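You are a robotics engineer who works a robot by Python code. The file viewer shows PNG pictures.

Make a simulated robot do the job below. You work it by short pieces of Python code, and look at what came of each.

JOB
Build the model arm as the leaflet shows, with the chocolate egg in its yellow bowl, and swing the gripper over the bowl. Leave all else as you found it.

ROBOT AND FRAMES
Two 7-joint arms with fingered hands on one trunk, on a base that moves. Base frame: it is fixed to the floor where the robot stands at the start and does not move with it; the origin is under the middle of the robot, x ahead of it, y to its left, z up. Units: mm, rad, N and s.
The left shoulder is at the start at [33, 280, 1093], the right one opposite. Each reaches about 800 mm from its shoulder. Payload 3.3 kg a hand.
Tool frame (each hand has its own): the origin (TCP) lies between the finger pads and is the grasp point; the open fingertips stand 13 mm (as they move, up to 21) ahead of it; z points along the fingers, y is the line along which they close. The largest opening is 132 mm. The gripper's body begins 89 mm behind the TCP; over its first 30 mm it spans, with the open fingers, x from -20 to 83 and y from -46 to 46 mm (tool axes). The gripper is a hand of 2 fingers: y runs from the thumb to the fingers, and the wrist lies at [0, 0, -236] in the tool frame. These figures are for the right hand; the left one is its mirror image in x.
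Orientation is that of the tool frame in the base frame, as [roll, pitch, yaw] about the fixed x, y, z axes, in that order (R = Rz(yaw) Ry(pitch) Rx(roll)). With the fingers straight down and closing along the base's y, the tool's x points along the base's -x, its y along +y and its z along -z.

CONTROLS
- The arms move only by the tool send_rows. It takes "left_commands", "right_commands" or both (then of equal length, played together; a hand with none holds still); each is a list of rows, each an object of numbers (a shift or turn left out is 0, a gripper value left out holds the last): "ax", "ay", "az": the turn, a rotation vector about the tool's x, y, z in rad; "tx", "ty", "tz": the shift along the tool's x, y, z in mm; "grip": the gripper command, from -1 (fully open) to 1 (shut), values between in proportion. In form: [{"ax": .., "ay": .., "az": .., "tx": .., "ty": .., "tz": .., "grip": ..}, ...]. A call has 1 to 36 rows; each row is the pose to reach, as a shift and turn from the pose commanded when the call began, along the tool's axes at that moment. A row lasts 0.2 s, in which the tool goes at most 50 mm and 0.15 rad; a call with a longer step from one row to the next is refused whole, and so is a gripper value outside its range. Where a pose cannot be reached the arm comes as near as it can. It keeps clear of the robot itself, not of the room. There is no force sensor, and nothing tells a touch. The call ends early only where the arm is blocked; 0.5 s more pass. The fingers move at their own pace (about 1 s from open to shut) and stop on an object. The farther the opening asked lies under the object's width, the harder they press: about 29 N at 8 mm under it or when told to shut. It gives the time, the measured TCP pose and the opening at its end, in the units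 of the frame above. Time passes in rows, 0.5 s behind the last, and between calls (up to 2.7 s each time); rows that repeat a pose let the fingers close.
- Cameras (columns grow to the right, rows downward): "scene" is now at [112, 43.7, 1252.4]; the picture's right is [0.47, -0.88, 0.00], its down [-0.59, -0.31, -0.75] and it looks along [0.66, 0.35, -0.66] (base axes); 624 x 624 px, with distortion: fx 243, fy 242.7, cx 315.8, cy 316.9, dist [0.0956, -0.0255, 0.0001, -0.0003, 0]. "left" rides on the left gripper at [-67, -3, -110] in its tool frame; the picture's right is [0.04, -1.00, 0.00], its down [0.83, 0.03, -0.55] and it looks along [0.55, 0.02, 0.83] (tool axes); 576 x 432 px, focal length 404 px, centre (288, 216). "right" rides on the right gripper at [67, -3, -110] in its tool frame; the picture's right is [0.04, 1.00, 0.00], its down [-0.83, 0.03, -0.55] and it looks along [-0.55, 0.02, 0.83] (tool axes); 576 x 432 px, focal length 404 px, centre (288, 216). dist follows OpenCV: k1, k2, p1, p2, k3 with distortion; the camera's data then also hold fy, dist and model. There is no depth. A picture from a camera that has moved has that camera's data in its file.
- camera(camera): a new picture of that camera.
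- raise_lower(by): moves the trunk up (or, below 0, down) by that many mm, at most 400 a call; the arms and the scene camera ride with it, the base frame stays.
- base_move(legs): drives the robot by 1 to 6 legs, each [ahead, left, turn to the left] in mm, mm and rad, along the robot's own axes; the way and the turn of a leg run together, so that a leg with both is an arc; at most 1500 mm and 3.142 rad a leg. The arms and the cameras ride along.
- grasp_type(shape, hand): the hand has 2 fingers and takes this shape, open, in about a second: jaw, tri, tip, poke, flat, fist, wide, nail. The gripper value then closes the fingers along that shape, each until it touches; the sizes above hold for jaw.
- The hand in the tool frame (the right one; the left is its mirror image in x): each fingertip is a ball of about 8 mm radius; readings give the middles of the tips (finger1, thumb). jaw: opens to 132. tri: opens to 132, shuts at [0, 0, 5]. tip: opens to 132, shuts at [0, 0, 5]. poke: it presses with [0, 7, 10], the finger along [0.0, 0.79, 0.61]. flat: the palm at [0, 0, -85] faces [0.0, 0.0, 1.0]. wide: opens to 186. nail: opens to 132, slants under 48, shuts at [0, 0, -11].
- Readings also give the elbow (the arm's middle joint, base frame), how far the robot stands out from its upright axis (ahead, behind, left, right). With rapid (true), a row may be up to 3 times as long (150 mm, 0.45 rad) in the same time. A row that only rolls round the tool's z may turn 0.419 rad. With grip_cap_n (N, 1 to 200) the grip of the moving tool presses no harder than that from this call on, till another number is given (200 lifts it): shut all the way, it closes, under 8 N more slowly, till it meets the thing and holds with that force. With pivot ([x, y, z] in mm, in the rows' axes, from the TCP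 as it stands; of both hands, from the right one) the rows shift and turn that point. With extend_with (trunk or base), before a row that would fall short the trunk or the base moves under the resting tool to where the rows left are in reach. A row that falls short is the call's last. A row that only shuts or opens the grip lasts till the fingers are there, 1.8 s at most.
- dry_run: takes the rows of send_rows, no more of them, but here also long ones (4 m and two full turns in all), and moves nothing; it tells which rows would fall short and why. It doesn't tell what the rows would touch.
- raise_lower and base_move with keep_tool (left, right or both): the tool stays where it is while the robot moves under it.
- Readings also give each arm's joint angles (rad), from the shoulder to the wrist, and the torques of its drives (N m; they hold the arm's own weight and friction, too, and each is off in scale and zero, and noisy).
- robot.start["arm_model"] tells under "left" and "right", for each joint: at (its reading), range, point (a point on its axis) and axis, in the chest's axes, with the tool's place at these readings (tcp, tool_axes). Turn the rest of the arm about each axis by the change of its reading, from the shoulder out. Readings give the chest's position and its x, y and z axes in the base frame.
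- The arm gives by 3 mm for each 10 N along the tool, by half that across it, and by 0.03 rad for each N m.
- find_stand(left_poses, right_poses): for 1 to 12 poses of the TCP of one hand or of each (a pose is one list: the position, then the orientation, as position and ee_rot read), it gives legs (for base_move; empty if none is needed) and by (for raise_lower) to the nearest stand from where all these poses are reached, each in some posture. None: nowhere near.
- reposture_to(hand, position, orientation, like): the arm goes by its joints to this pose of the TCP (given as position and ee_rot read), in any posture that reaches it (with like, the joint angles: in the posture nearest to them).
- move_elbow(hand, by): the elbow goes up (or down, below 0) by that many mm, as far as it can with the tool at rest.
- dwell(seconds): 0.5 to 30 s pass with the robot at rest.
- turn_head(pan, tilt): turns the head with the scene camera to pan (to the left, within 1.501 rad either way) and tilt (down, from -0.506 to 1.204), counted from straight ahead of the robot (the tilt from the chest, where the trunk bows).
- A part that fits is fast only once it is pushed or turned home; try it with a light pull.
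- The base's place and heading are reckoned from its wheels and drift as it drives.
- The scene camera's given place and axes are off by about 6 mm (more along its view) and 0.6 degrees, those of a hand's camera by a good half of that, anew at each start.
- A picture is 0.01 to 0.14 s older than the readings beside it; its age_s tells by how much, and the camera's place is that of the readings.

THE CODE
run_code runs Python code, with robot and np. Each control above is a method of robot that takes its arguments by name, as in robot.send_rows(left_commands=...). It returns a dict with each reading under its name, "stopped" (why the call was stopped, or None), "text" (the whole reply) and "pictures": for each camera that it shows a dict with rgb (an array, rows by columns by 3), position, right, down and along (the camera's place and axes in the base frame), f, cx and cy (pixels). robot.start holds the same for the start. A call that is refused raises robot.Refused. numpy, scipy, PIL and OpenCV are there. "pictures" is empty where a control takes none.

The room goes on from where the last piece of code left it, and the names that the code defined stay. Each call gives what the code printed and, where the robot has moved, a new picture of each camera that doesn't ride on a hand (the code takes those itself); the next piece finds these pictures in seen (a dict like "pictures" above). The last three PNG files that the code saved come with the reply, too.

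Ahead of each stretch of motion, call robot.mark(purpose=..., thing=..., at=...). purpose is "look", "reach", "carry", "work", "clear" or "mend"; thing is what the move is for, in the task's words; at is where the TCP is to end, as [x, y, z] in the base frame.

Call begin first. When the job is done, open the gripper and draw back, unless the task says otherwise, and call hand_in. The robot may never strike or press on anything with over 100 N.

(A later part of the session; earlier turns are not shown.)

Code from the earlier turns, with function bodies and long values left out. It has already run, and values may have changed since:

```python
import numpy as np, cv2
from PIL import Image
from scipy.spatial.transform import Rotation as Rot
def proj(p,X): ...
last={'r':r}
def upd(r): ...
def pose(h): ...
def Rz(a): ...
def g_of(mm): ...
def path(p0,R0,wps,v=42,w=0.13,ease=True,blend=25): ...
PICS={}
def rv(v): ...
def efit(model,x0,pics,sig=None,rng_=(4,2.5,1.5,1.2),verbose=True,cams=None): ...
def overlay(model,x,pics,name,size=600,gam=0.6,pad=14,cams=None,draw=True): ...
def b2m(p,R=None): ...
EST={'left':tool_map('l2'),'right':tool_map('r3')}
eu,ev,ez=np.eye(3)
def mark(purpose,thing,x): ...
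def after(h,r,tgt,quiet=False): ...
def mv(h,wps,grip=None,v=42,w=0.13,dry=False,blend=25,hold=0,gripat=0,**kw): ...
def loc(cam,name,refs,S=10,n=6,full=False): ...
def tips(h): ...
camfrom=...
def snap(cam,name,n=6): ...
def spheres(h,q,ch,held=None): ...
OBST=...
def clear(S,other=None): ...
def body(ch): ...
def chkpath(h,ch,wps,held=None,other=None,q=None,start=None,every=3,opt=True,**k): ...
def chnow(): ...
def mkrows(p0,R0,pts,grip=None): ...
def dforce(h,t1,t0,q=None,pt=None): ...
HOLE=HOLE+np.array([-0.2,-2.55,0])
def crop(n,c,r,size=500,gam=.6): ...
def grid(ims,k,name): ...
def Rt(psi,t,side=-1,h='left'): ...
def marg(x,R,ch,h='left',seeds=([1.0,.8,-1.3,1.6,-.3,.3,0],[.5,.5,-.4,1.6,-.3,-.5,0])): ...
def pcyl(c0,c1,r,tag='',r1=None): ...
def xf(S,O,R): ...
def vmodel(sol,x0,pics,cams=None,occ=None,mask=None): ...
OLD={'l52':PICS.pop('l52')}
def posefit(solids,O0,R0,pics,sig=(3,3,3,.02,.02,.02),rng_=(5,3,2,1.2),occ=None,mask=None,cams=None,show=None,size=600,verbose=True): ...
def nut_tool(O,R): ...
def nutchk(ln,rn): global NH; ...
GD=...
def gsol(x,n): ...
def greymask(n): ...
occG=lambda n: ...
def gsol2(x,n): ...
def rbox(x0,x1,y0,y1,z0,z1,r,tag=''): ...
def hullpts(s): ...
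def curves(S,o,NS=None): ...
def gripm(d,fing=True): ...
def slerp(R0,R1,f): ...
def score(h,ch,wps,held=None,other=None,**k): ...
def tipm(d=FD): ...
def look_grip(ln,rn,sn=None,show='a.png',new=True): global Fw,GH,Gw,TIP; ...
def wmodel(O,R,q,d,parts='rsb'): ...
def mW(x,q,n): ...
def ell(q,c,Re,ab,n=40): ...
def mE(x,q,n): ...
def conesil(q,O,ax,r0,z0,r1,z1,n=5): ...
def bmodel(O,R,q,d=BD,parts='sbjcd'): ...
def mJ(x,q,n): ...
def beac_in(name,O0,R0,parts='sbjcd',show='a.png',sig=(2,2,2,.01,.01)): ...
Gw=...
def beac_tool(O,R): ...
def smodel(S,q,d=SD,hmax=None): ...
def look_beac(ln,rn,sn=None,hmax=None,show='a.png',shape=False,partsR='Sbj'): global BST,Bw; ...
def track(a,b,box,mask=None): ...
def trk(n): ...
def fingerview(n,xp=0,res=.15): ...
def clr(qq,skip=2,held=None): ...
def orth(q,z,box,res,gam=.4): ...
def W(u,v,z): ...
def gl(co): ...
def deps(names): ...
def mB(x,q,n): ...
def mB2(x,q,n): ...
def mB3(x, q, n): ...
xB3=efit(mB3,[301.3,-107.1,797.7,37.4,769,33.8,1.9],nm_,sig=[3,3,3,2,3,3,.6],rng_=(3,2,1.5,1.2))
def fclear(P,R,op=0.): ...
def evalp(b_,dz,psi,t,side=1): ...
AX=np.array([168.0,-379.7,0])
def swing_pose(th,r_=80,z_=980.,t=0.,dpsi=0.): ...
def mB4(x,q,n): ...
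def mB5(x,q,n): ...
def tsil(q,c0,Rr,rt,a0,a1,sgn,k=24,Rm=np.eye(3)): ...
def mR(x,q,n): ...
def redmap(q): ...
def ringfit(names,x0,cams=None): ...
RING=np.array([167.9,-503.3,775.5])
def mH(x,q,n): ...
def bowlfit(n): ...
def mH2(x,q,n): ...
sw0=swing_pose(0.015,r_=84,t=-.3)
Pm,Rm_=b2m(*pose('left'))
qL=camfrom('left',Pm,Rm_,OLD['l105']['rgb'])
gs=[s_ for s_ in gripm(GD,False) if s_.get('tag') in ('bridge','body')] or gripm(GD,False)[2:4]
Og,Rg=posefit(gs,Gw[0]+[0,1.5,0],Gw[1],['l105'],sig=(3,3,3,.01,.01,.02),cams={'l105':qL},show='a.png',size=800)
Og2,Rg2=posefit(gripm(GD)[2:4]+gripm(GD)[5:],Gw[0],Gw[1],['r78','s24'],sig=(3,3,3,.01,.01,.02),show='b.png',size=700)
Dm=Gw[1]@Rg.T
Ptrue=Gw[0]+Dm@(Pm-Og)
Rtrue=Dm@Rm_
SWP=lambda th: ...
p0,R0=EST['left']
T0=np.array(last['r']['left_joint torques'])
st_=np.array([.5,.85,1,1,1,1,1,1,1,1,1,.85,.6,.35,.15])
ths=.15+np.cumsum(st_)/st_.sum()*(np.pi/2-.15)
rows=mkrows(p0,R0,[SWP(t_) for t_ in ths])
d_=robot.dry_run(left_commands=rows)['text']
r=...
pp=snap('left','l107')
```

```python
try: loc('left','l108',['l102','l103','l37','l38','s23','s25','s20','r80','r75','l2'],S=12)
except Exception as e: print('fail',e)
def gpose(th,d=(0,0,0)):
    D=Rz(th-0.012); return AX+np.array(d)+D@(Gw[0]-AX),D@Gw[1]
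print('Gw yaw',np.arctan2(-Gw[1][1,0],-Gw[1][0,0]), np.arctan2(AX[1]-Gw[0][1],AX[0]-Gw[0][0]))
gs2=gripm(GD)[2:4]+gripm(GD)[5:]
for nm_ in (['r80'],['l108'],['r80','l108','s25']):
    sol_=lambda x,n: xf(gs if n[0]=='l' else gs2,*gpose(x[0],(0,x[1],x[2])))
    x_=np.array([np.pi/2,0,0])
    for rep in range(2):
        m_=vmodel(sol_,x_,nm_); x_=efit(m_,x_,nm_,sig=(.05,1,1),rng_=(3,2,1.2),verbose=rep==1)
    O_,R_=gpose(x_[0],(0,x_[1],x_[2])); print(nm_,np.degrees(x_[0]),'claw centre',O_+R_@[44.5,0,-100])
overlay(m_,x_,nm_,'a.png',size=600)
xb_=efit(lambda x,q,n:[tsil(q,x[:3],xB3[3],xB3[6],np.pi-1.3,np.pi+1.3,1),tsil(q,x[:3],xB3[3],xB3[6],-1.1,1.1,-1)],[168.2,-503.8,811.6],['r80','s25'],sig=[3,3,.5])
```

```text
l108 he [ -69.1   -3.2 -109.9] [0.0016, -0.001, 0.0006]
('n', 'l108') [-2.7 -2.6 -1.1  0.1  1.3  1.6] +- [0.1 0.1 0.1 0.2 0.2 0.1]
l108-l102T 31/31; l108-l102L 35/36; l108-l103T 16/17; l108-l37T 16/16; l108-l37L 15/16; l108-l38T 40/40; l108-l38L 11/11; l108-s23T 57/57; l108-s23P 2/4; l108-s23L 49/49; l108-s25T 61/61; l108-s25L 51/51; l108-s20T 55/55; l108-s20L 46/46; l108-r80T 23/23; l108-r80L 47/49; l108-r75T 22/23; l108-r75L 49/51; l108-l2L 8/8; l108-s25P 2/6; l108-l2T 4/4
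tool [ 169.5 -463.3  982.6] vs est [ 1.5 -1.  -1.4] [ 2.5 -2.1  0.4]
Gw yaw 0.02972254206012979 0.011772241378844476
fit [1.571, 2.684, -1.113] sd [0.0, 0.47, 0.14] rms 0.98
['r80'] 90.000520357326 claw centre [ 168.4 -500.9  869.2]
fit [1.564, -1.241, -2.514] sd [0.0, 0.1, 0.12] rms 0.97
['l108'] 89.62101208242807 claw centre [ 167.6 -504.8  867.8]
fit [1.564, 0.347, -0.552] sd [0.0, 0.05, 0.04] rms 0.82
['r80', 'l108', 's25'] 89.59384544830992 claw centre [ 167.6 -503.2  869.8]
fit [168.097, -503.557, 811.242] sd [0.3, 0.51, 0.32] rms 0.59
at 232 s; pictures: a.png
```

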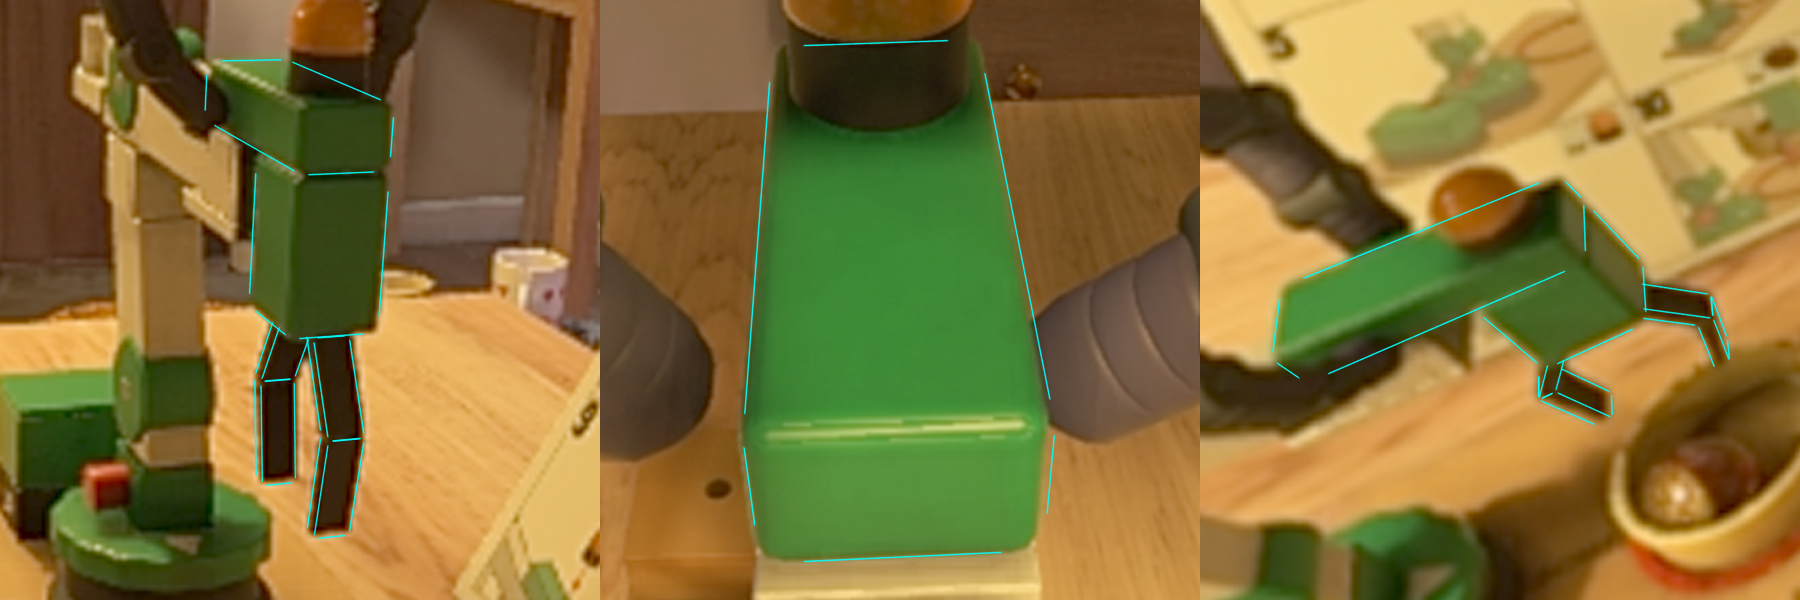

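```python
def rotO(L,th): return [(*(AX+Rz(th)@(np.array(a[:3],float)-AX)),a[3]) for a in L]
for k_ in ('mast','fore','beacon','nut','mgrip'): OBST[k_]=rotO(OBST[k_],np.pi/2-.015)
OBST['bowl']=[(168,-503.5,795,45)]
p0,R0=EST['left']; ch=chnow()
PINP=np.array([145,-379.7,825.])
for P_,R_ in [((70,-330,1085),Rt(1.3,0,1)),((60,-300,1080),Rt(1.2,-.1,1)),((40,-300,1070),Rt(1.3,-.1,1)),((80,-280,1090),Rt(1.4,-.1,1))]:
    wz=[(p0+[0,8,70],R0),(np.array(P_,float),R_)]
    q_=camfrom('left',*wz[-1],OLD['l107']['rgb'])
    print(P_,score('left',ch,wz),proj(q_,PINP).round(),proj(q_,np.array([168,-503.5,800.])).round())
```

```text
(70, -330, 1085) (7, np.float64(0.03), np.float64(1.06), 32, 99) [391.  69.] [427. 170.]
(60, -300, 1080) (8, -1, np.float64(1.26), 30, 102) [419.  57.] [459. 149.]
(40, -300, 1070) (8, -1, np.float64(1.36), 32, 108) [438.  66.] [463. 163.]
(80, -280, 1090) (8, -1, np.float64(1.26), 32, 104) [380. 102.] [403. 187.]
at 232 s; pictures: none, as the robot has not moved
```

```python
for P_,R_ in [((150,-300,1085),Rt(1.5,-.3,1)),((130,-230,1070),Rt(1.4,-.3,1)),((120,-200,1050),Rt(1.3,-.4,1)),((110,-250,1060),Rt(1.3,-.4,1)),((90,-260,1060),Rt(1.5,-.5,1)),((170,-200,1060),Rt(1.3,-.3,1))]:
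    wz=[(p0+[0,8,75],R0),(np.array(P_,float),R_)]
    q_=camfrom('left',*wz[-1],OLD['l107']['rgb'])
    print(P_,score('left',ch,wz),proj(q_,PINP).round(),proj(q_,np.array([168,-503.5,800.])).round())
```

```text
(150, -300, 1085) (7, np.float64(0.03), np.float64(1.17), 33, 77) [293.  36.] [324. 129.]
(130, -230, 1070) (9, -1, np.float64(1.27), 32, 90) [336. 108.] [365. 175.]
(120, -200, 1050) (9, -1, np.float64(1.28), 36, 92) [370. 108.] [401. 164.]
(110, -250, 1060) (8, -1, np.float64(1.32), 36, 71) [372.  54.] [405. 128.]
(90, -260, 1060) (8, -1, np.float64(1.75), 35, 86) [369.  21.] [379. 102.]
(170, -200, 1060) (9, -1, np.float64(1.12), 36, 94) [319. 143.] [360. 197.]
at 232 s; pictures: none, as the robot has not moved
```

```python
for P_,R_ in [((220,-220,1060),Rt(1.0,0,1)),((200,-200,1050),Rt(.9,.1,1)),((230,-200,1060),Rt(1.2,-.1,1)),((180,-210,1060),Rt(.7,.2,1)),((160,-200,1050),Rt(.5,.3,1)),((240,-230,1060),Rt(.9,0,1))]:
    wz=[(p0+[0,8,72],R0),(np.array(P_,float),R_)]
    q_=camfrom('left',*wz[-1],OLD['l107']['rgb'])
    print(P_,score('left',ch,wz),proj(q_,PINP).round(),proj(q_,np.array([168,-503.5,800.])).round())
wz=[(p0+[0,8,72],R0),(np.array([220,-220,1060.]),Rt(1.0,0,1))]
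_=chkpath('left',ch,wz,every=1); print(mv('left',wz,dry=True))
```

```text
(220, -220, 1060) (9, np.float64(0.03), np.float64(0.95), 32, 92) [321. 225.] [390. 274.]
(200, -200, 1050) (9, np.float64(0.03), np.float64(1.08), 34, 90) [368. 258.] [444. 304.]
(230, -200, 1060) (9, -1, np.float64(0.97), 35, 106) [285. 215.] [340. 266.]
(180, -210, 1060) (11, -1, np.float64(1.17), 33, 86) [410. 246.] [501. 285.]
(160, -200, 1050) (12, -1, np.float64(1.38), 36, 81) [465. 240.] [575. 266.]
(240, -230, 1060) (9, np.float64(0.03), np.float64(0.95), 32, 94) [316. 226.] [395. 269.]
9 rows
0 e 0 m 0.35 [1.93, 0.95, -1.99, 1.81, -1.12, 0.29, -0.4] [170.0, -461.0, 1002.0] elb [34.0, -220.0, 1324.0] clr -2 17
1 e 0 m 0.29 [2.05, 0.95, -2.01, 1.81, -1.18, 0.37, -0.39] [170.0, -456.0, 1040.0] elb [26.0, -217.0, 1346.0] clr 32 17
2 e 0 m 0.25 [2.16, 0.95, -2.1, 1.76, -1.21, 0.44, -0.52] [175.0, -430.0, 1055.0] elb [18.0, -214.0, 1361.0] clr 51 17
3 e 0 m 0.23 [2.23, 0.95, -2.23, 1.69, -1.23, 0.49, -0.73] [183.0, -392.0, 1056.0] elb [12.0, -212.0, 1371.0] clr 61 17
4 e 0 m 0.19 [2.28, 0.94, -2.33, 1.6, -1.27, 0.51, -0.95] [191.0, -354.0, 1057.0] elb [9.0, -211.0, 1376.0] clr 56 17
5 e 0 m 0.13 [2.29, 0.94, -2.37, 1.49, -1.33, 0.51, -1.18] [200.0, -315.0, 1058.0] elb [8.0, -210.0, 1376.0] clr 54 17
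6 e 0 m 0.05 [2.26, 0.95, -2.36, 1.36, -1.42, 0.48, -1.43] [208.0, -277.0, 1059.0] elb [9.0, -209.0, 1370.0] clr 67 17
7 e 0 m 0.03 [2.26, 0.94, -2.42, 1.24, -1.44, 0.47, -1.65] [216.0, -239.0, 1060.0] elb [11.0, -210.0, 1371.0] clr 92 17
8 e 0 m 0.03 [2.26, 0.93, -2.45, 1.18, -1.44, 0.47, -1.76] [220.0, -220.0, 1060.0] elb [12.0, -212.0, 1370.0] clr 107 18
9 every row is in reach
True
at 232 s; pictures: scene
```

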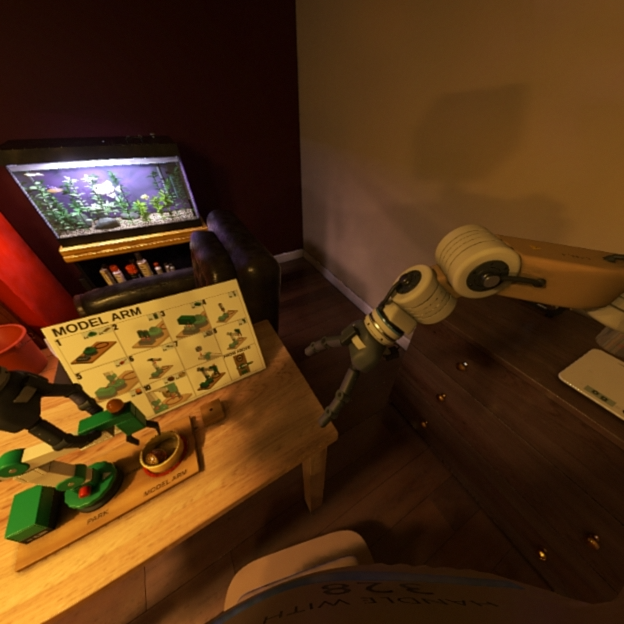

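```python
out_=[]
for P_ in [(30,-460,1070),(0,-470,1060),(10,-520,1070),(170,-230,1040),(220,-230,1040),(130,-450,1120)]:
    for tl in [(0,0),(0,-.3),(.3,-.3),(.45,0),(.5,-.45)]:
        for yaw_ in (0,-.5):
            R_=rv(np.array([tl[0],tl[1],0.]))@Rz(yaw_)@R0
            m_,q_,el_=marg(np.array(P_,float),R_,ch,seeds=([2.05,0.95,-2.01,1.81,-1.18,0.37,-0.39],))
            if q_ is None: continue
            c_=clear(spheres('left',np.array(q_),ch),body(ch)).min()
            qq=camfrom('left',np.array(P_,float),R_,OLD['l107']['rgb'])
            out_.append((m_,round(c_),P_,tl,yaw_,q_,proj(qq,PINP).round().tolist()))
for o_ in sorted(out_,reverse=True)[:25]: print(o_)
```

```text
(0.35, 123, (10, -520, 1070), (0.45, 0), -0.5, [2.33, 0.32, -2.1, 2.16, -1.08, 0.66, -0.03], [469.0, -258.0])
(0.29, 105, (30, -460, 1070), (0.45, 0), -0.5, [2.37, 0.5, -2.19, 2.22, -1.17, 0.62, -0.21], [466.0, -124.0])
(0.26, 99, (130, -450, 1120), (0, 0), 0, [2.43, 0.96, -2.16, 1.98, -1.21, 0.57, -0.25], [308.0, -222.0])
(0.25, 103, (130, -450, 1120), (0, -0.3), -0.5, [2.47, 1.01, -2.11, 2.15, -1.21, 0.4, -0.66], [150.0, -122.0])
(0.25, 101, (130, -450, 1120), (0.3, -0.3), -0.5, [2.53, 0.64, -2.25, 2.1, -1.22, 0.44, -0.5], [226.0, -10.0])
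(0.25, 100, (130, -450, 1120), (0.5, -0.45), -0.5, [2.55, 0.4, -2.28, 2.2, -1.22, 0.35, -0.29], [225.0, 78.0])
(0.25, 97, (130, -450, 1120), (0, 0), -0.5, [2.41, 0.83, -2.25, 1.8, -1.21, 0.74, -0.84], [252.0, -216.0])
(0.24, 106, (130, -450, 1120), (0.3, -0.3), 0, [2.55, 0.71, -2.2, 2.27, -1.22, 0.28, 0.09], [197.0, -53.0])
(0.22, 103, (130, -450, 1120), (0.45, 0), 0, [2.48, 0.46, -2.33, 1.88, -1.25, 0.65, -0.12], [307.0, 0.0])
(0.21, 112, (10, -520, 1070), (0.45, 0), 0, [2.37, 0.32, -2.05, 2.31, -1.07, 0.52, 0.59], [479.0, -124.0])
(0.2, 105, (130, -450, 1120), (0, -0.3), 0, [2.46, 1.11, -2.04, 2.31, -1.22, 0.23, -0.1], [168.0, -213.0])
(0.18, 120, (0, -470, 1060), (0.45, 0), -0.5, [2.34, 0.48, -2.12, 2.33, -1.12, 0.58, -0.04], [516.0, -180.0])
(0.17, 110, (30, -460, 1070), (0, 0), -0.5, [2.3, 1.06, -2.03, 2.34, -1.18, 0.51, -0.45], [418.0, -400.0])
(0.16, 78, (220, -230, 1040), (0, -0.3), 0, [2.22, 1.44, -2.09, 1.49, -1.31, 0.26, -1.25], [144.0, 162.0])
(0.15, 105, (130, -450, 1120), (0.5, -0.45), 0, [2.58, 0.43, -2.25, 2.37, -1.21, 0.18, 0.32], [159.0, 33.0])
(0.15, 84, (220, -230, 1040), (0, -0.3), -0.5, [2.28, 1.24, -2.32, 1.32, -1.32, 0.43, -1.75], [248.0, 194.0])
(0.14, 112, (30, -460, 1070), (0.45, 0), 0, [2.41, 0.53, -2.14, 2.38, -1.15, 0.48, 0.4], [440.0, -25.0])
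(0.13, 127, (10, -520, 1070), (0, 0), -0.5, [2.22, 0.86, -1.94, 2.39, -1.04, 0.44, -0.18], [424.0, -739.0])
(0.13, 78, (220, -230, 1040), (0.3, -0.3), 0, [2.37, 1.3, -2.31, 1.71, -1.34, 0.02, -0.98], [157.0, 244.0])
(0.05, 78, (220, -230, 1040), (0.5, -0.45), 0, [2.24, 1.32, -2.16, 1.96, -1.41, -0.31, -0.78], [134.0, 320.0])
(0.04, 95, (130, -450, 1120), (0.45, 0), -0.5, [2.35, 0.4, -2.29, 1.65, -1.43, 0.76, -0.8], [341.0, -20.0])
(0.04, 87, (220, -230, 1040), (0.3, -0.3), -0.5, [2.4, 1.08, -2.53, 1.56, -1.27, 0.23, -1.45], [283.0, 263.0])
(0.04, 44, (10, -520, 1070), (0.5, -0.45), -0.5, [2.51, 0.03, -2.03, 2.47, -1.02, 0.35, 0.43], [296.0, -91.0])
(0.03, 129, (0, -470, 1060), (0.45, 0), 0, [2.43, 0.45, -2.14, 2.48, -1.03, 0.45, 0.58], [487.0, -44.0])
(0.03, 128, (0, -470, 1060), (0, 0), -0.5, [2.32, 1.05, -2.06, 2.48, -1.09, 0.45, -0.3], [492.0, -517.0])
at 232 s; pictures: none, as the robot has not moved
```

```python
p0,R0=EST['left']
wz=[(p0+[0,6,72],R0),(np.array([25,-475,1075.]),rv(np.array([.3,0,0.]))@Rz(-.4)@R0)]
_=chkpath('left',ch,wz,every=1,v=36)
pts_=path(p0,R0,wz,36,.13,blend=25)
rows=mkrows(p0,R0,[(p0,R0),(p0+[0,0,3],R0)]+pts_)
for k_,row in enumerate(rows): row['grip']=g_of(60) if k_<4 else -1.0
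d_=robot.dry_run(left_commands=rows)['text']; print(d_[:40])
if 'every row is in reach' in d_:
    mark('clear',"model arm",wz[-1][0])
    r=upd(robot.send_rows(left_commands=rows,grip_cap_n=200)); after('left',r,wz[-1])
loc('right','r81',['r80','r78','r76','s23','s20'])
loc('scene','s26',['s23','s25','s20','s7'])
pp=snap('left','l109'); OLD['l109']=PICS.pop('l109')
Image.fromarray(pp['rgb'][::-1,::-1]).resize((1152,864),Image.BICUBIC).save('a.png')
grid([crop(n_,np.array([168,-420,895.]),170,size=850) for n_ in ('r81','s26')],2,'b.png')
```

```text
8 rows
0 e 0 m 0.36 [1.92, 0.95, -1.99, 1.81, -1.11, 0.28, -0.4] [170.0, -462.0, 998.0] elb [35.0, -220.0, 1323.0] clr -4 17
1 e 0 m 0.31 [2.02, 0.95, -2.0, 1.81, -1.16, 0.35, -0.38] [170.0, -459.0, 1029.0] elb [29.0, -219.0, 1340.0] clr 22 17
2 e 0 m 0.28 [2.11, 0.94, -2.03, 1.85, -1.19, 0.4, -0.36] [160.0, -459.0, 1052.0] elb [23.0, -218.0, 1356.0] clr 38 18
3 e 0 m 0.27 [2.19, 0.89, -2.08, 1.95, -1.2, 0.43, -0.32] [133.0, -462.0, 1060.0] elb [21.0, -227.0, 1375.0] clr 42 18
4 e 0 m 0.27 [2.26, 0.84, -2.11, 2.06, -1.19, 0.46, -0.27] [102.0, -466.0, 1064.0] elb [20.0, -238.0, 1392.0] clr 56 18
5 e 0 m 0.28 [2.31, 0.77, -2.12, 2.16, -1.18, 0.49, -0.2] [71.0, -469.0, 1068.0] elb [19.0, -252.0, 1409.0] clr 78 16
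6 e 0 m 0.25 [2.35, 0.7, -2.1, 2.26, -1.17, 0.53, -0.13] [40.0, -473.0, 1073.0] elb [18.0, -270.0, 1424.0] clr 99 16
7 e 0 m 0.21 [2.36, 0.66, -2.09, 2.31, -1.15, 0.56, -0.09] [25.0, -475.0, 1075.0] elb [17.0, -280.0, 1433.0] clr 112 16
every row is in reach
left fingertips at
left t 234.5 stop None at [  24.4 -474.7 1078.2] err [-0.6  0.3  3.2] [-1.0, -1.0, -4.0] open 130.1 tips [[-0.1, 74.1, 4.6], [0.4, -74.8, 3.7]] 
   q [2.34, 0.674, -2.018, 2.313, -1.208, 0.571, -0.086] tq [9.31, -1.94, 4.16, -2.15, -0.07, 0.14, -0.04] elb [  17.9 -274.  1424. ]
r81 he [  66.6   -2.3 -110.9] [0.0024, -0.0001, 0.0008]
('n', 'r81') [ 1.7 -0.  -1.5  1.7 -0.1  2.6] +- [0. 0. 0. 0. 0. 0.]
r81-r80T 374/386; r81-r80P 82/82; r81-r80L 206/211; r81-r78T 326/333; r81-r78P 67/71; r81-r78L 216/218; r81-r76T 253/263; r81-r76P 61/65; r81-r76L 201/209; r81-s23T 50/50; r81-s23P 35/37; r81-s23L 124/124; r81-s20T 138/138; r81-s20P 25/25; r81-s20L 175/175
tool [  14.  -827.1 1035.7] vs est [-0.5 -0.3  0.1] [ 0.1 -0.1  0.1]
('n', 's26') [ 0.2 -0.2 -1.7 -0.2  0.2 -0. ] +- [0.2 0.2 0.2 0.2 0.3 0.1]
s26-s23T 310/310; s26-s23P 48/49; s26-s23L 282/295; s26-s25T 336/336; s26-s25P 83/83; s26-s25L 354/369; s26-s20T 208/209; s26-s20P 32/33; s26-s20L 326/328; s26-s7T 192/192; s26-s7P 54/55; s26-s7L 321/327
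l109 he [ -66.7   -2.8 -109.2] [0.0007, -0.0026, 0.0017]
at 235 s; pictures: scene, a.png, b.png
```

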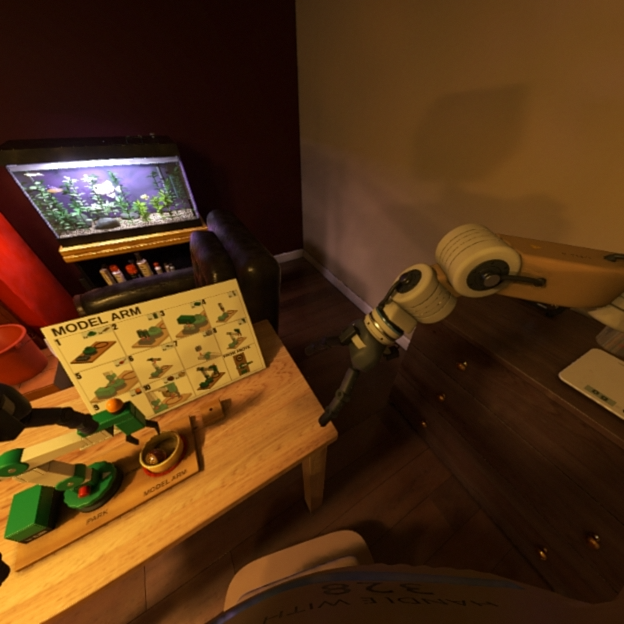

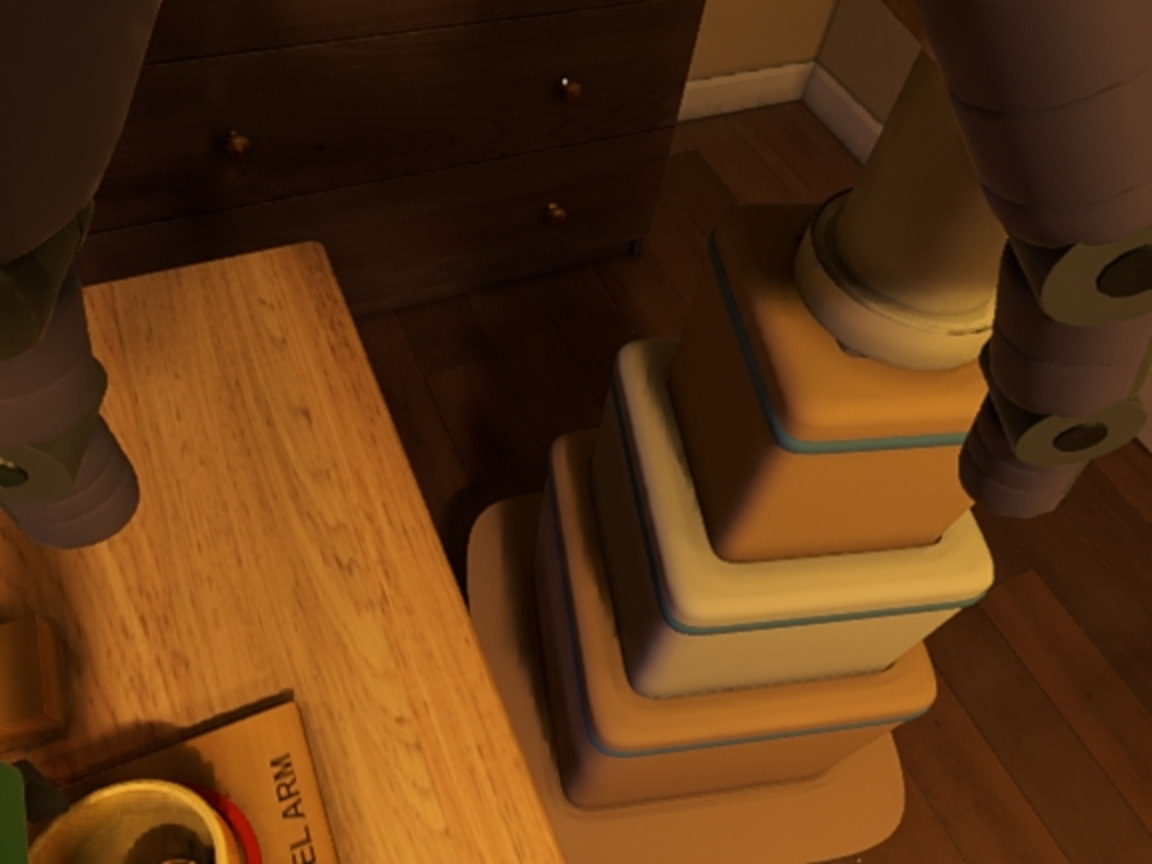

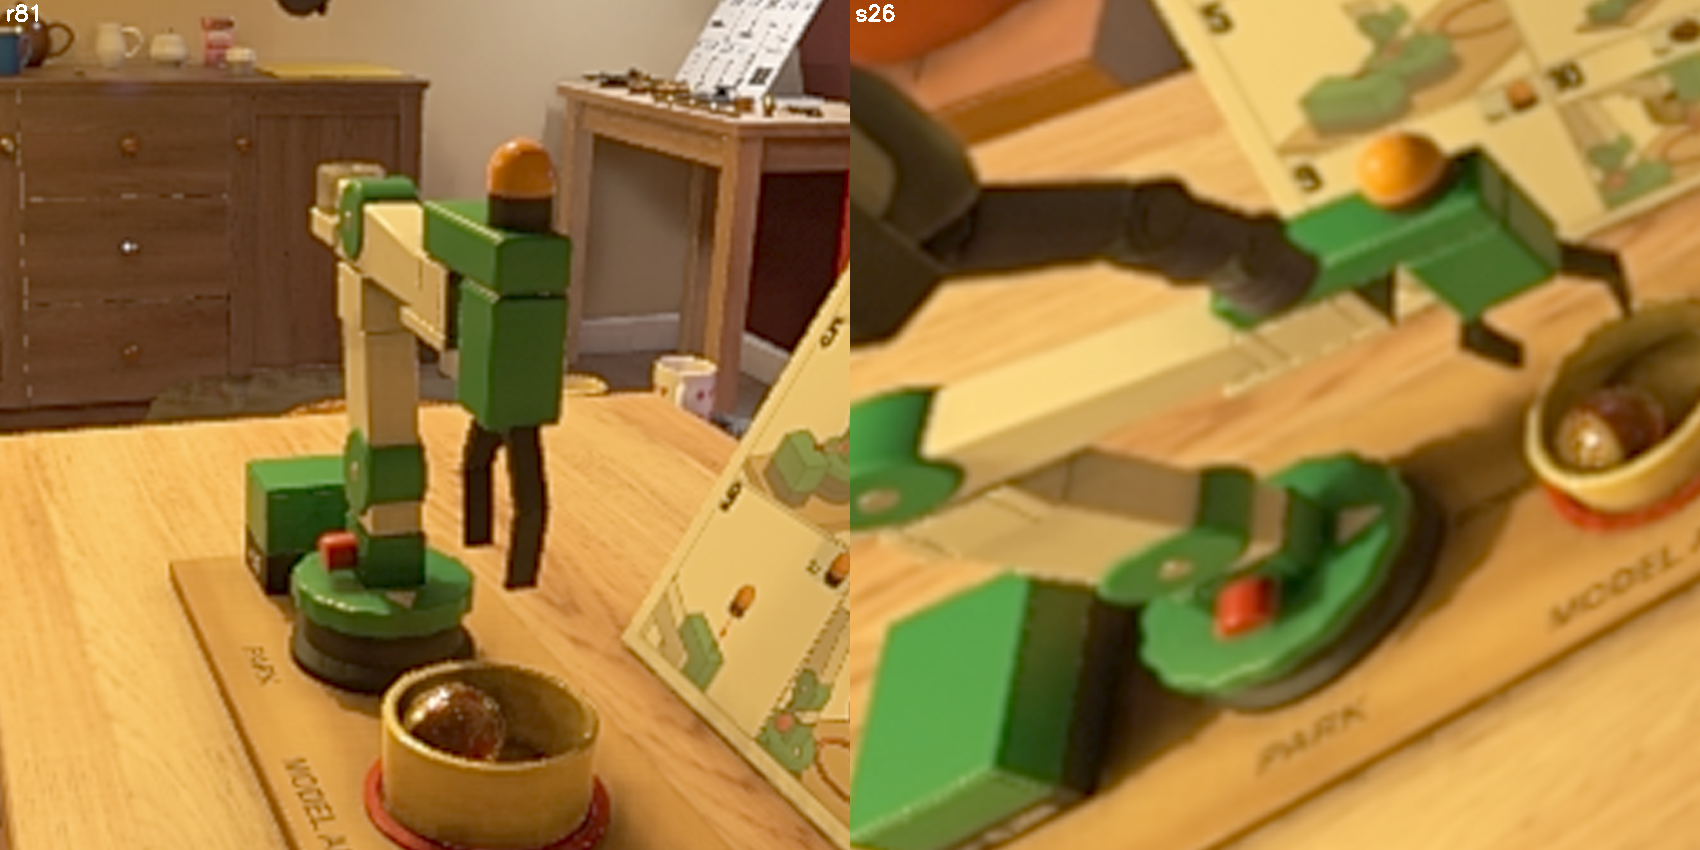

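```python
sol_=lambda x,n: xf(gs2,*gpose(x[0],(0,x[1],x[2])))
x_=np.array([np.pi/2,0,0])
for rep in range(2):
    m_=vmodel(sol_,x_,['r81']); x_=efit(m_,x_,['r81'],sig=(.05,.3,1),rng_=(3,2,1.2),verbose=rep==1)
O_,R_=gpose(x_[0],(0,x_[1],x_[2])); print(np.degrees(x_[0]),O_+R_@[44.5,0,-100])
grid([crop('r81',np.array([152,-380,822.]),32,size=520,gam=.5),crop('s26',np.array([148,-380,822.]),32,size=520,gam=.5),crop('r81',np.array([168,-504,995.]),32,size=520,gam=.5),
      crop('r81',np.array([168,-312,965.]),36,size=520,gam=.5),crop('r81',np.array([168,-503,795.]),56,size=520,gam=.5),crop('s26',np.array([168,-503,795.]),60,size=520,gam=.5)],3,'a.png')
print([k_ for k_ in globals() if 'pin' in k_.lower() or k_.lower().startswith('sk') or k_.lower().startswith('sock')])
print(last['r']['left_opening'],last['r']['right_opening'],[np.round(t_) for t_ in tips('left')])
grid([crop('s3',np.array([230,-500,790.]),330,size=800),crop('s26',np.array([230,-500,790.]),330,size=800)],2,'b.png')
```

```text
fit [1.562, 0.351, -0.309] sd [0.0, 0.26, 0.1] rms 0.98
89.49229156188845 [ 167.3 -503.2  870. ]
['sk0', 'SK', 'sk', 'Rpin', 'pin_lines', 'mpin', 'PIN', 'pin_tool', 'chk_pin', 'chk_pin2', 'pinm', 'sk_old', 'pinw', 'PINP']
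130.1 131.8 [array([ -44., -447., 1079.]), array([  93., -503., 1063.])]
at 235 s; pictures: a.png, b.png
```

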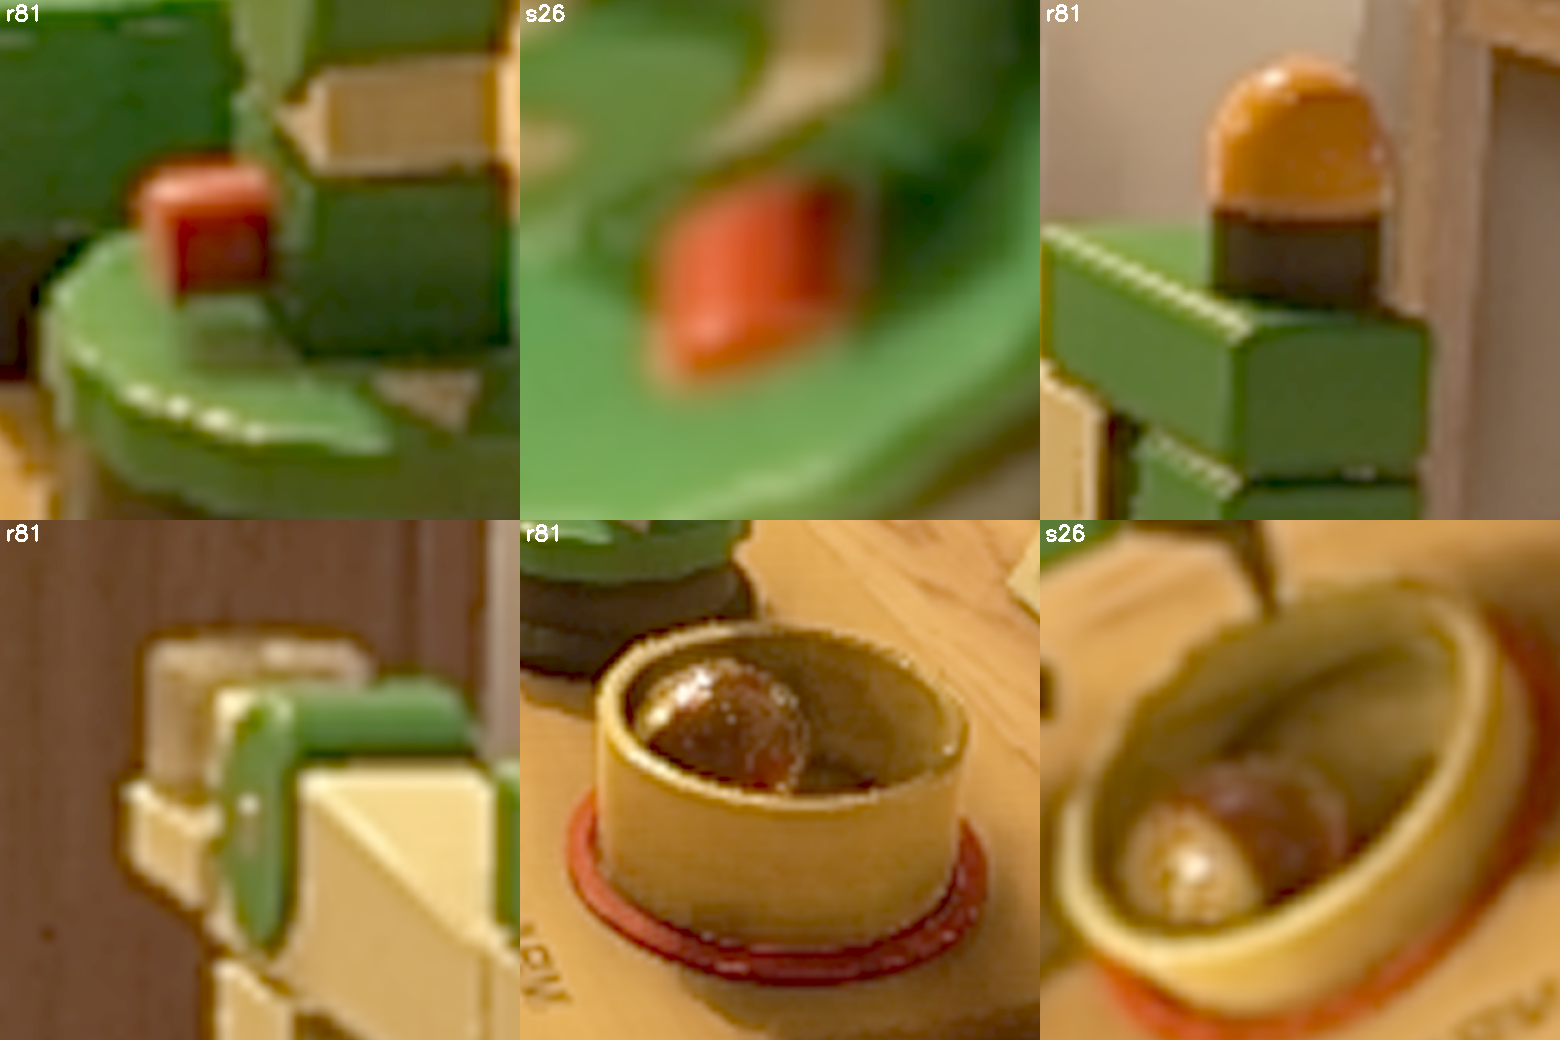

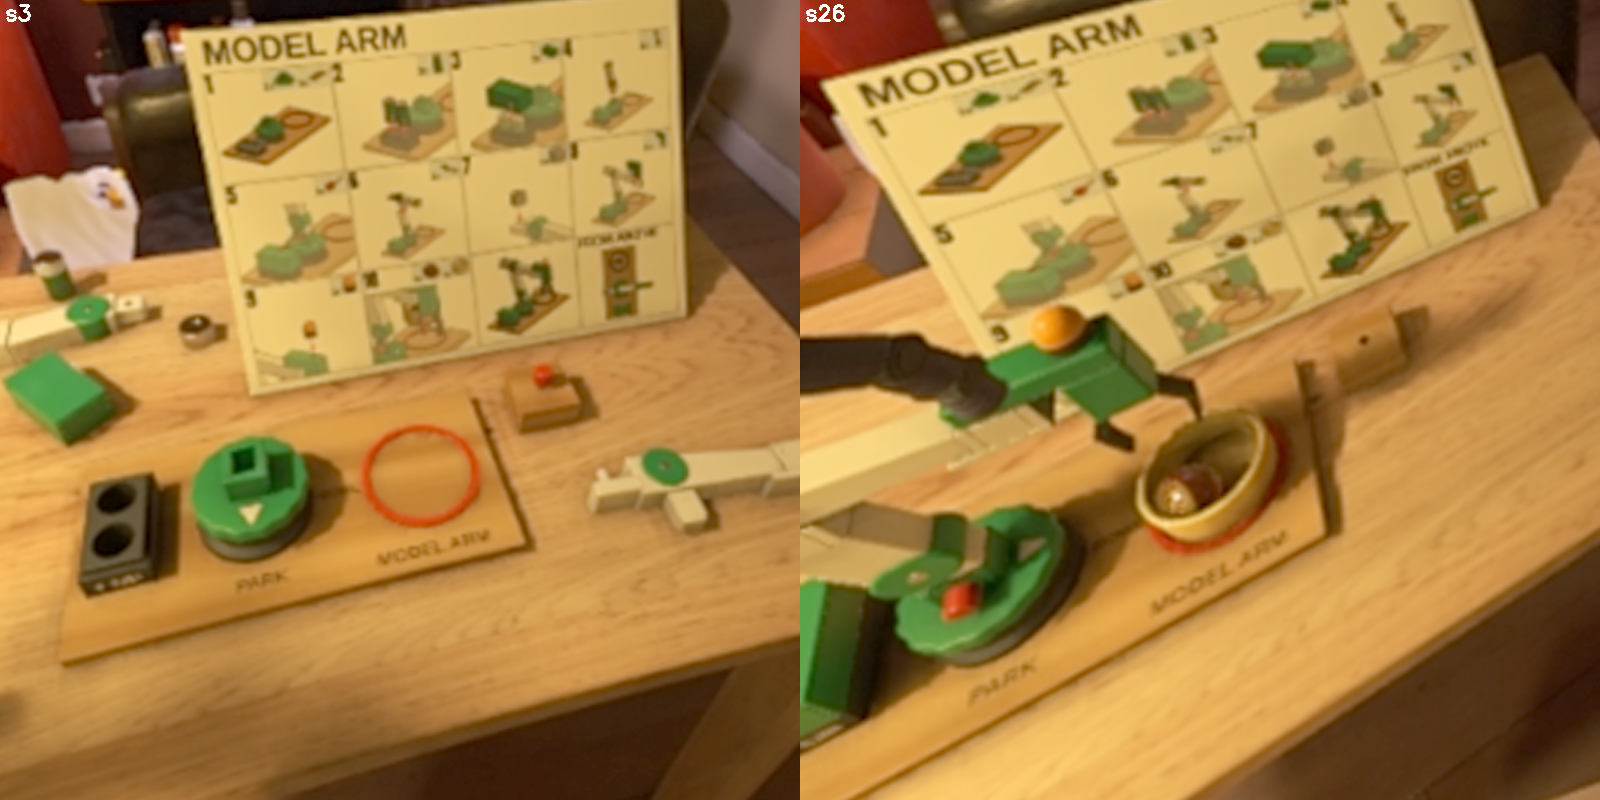

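```python
print(HOLE,ev)
D_=Rz(np.radians(89.5)-.012); Hh_=AX+D_@(HOLE-AX); e_=D_@ev
def mp_(x,q,n): return curves([pcyl(Hh_+e_*x[0],Hh_+e_*(x[0]+15.2),7.6)],q['position'])
overlay(mp_,[0],['r81','s26'],'a.png',size=700,pad=8,gam=.55)
```

```text
[ 167.9 -366.1  825.6] [0. 1. 0.]
at 235 s; pictures: a.png
```

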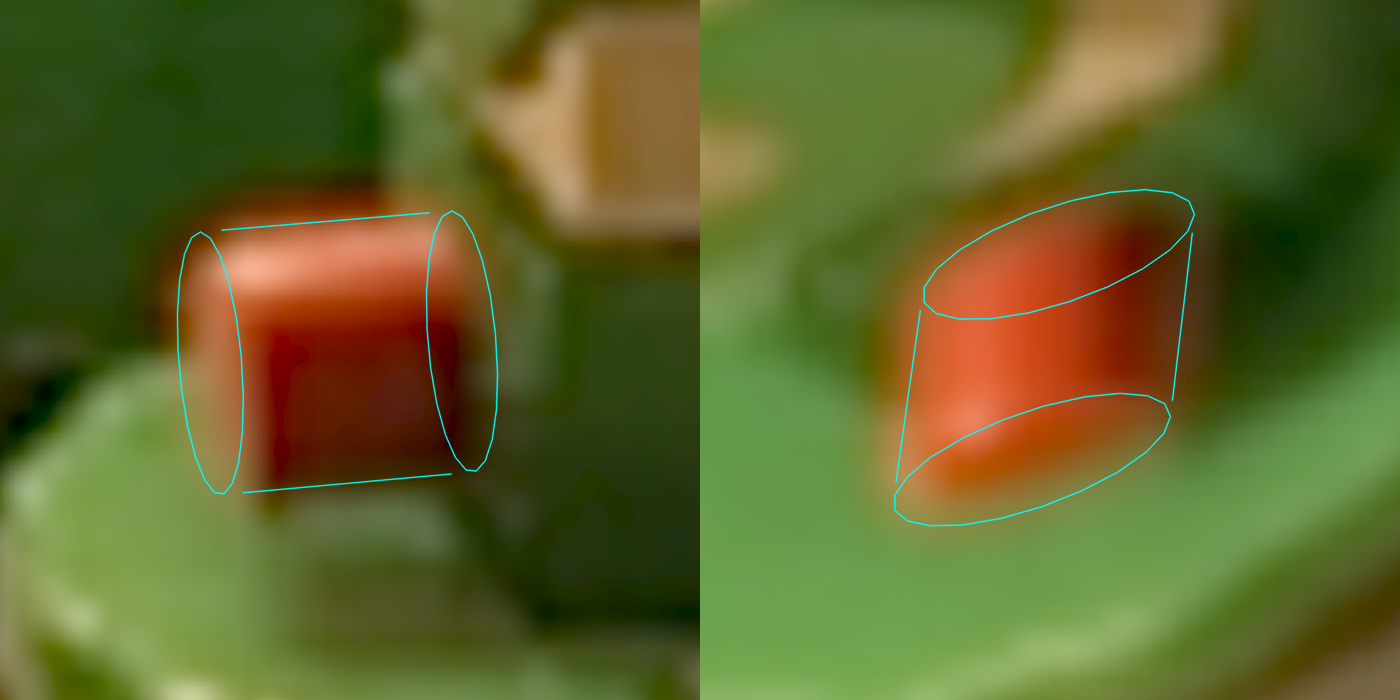

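Request:
hand_in()

```text
Handed in.
```

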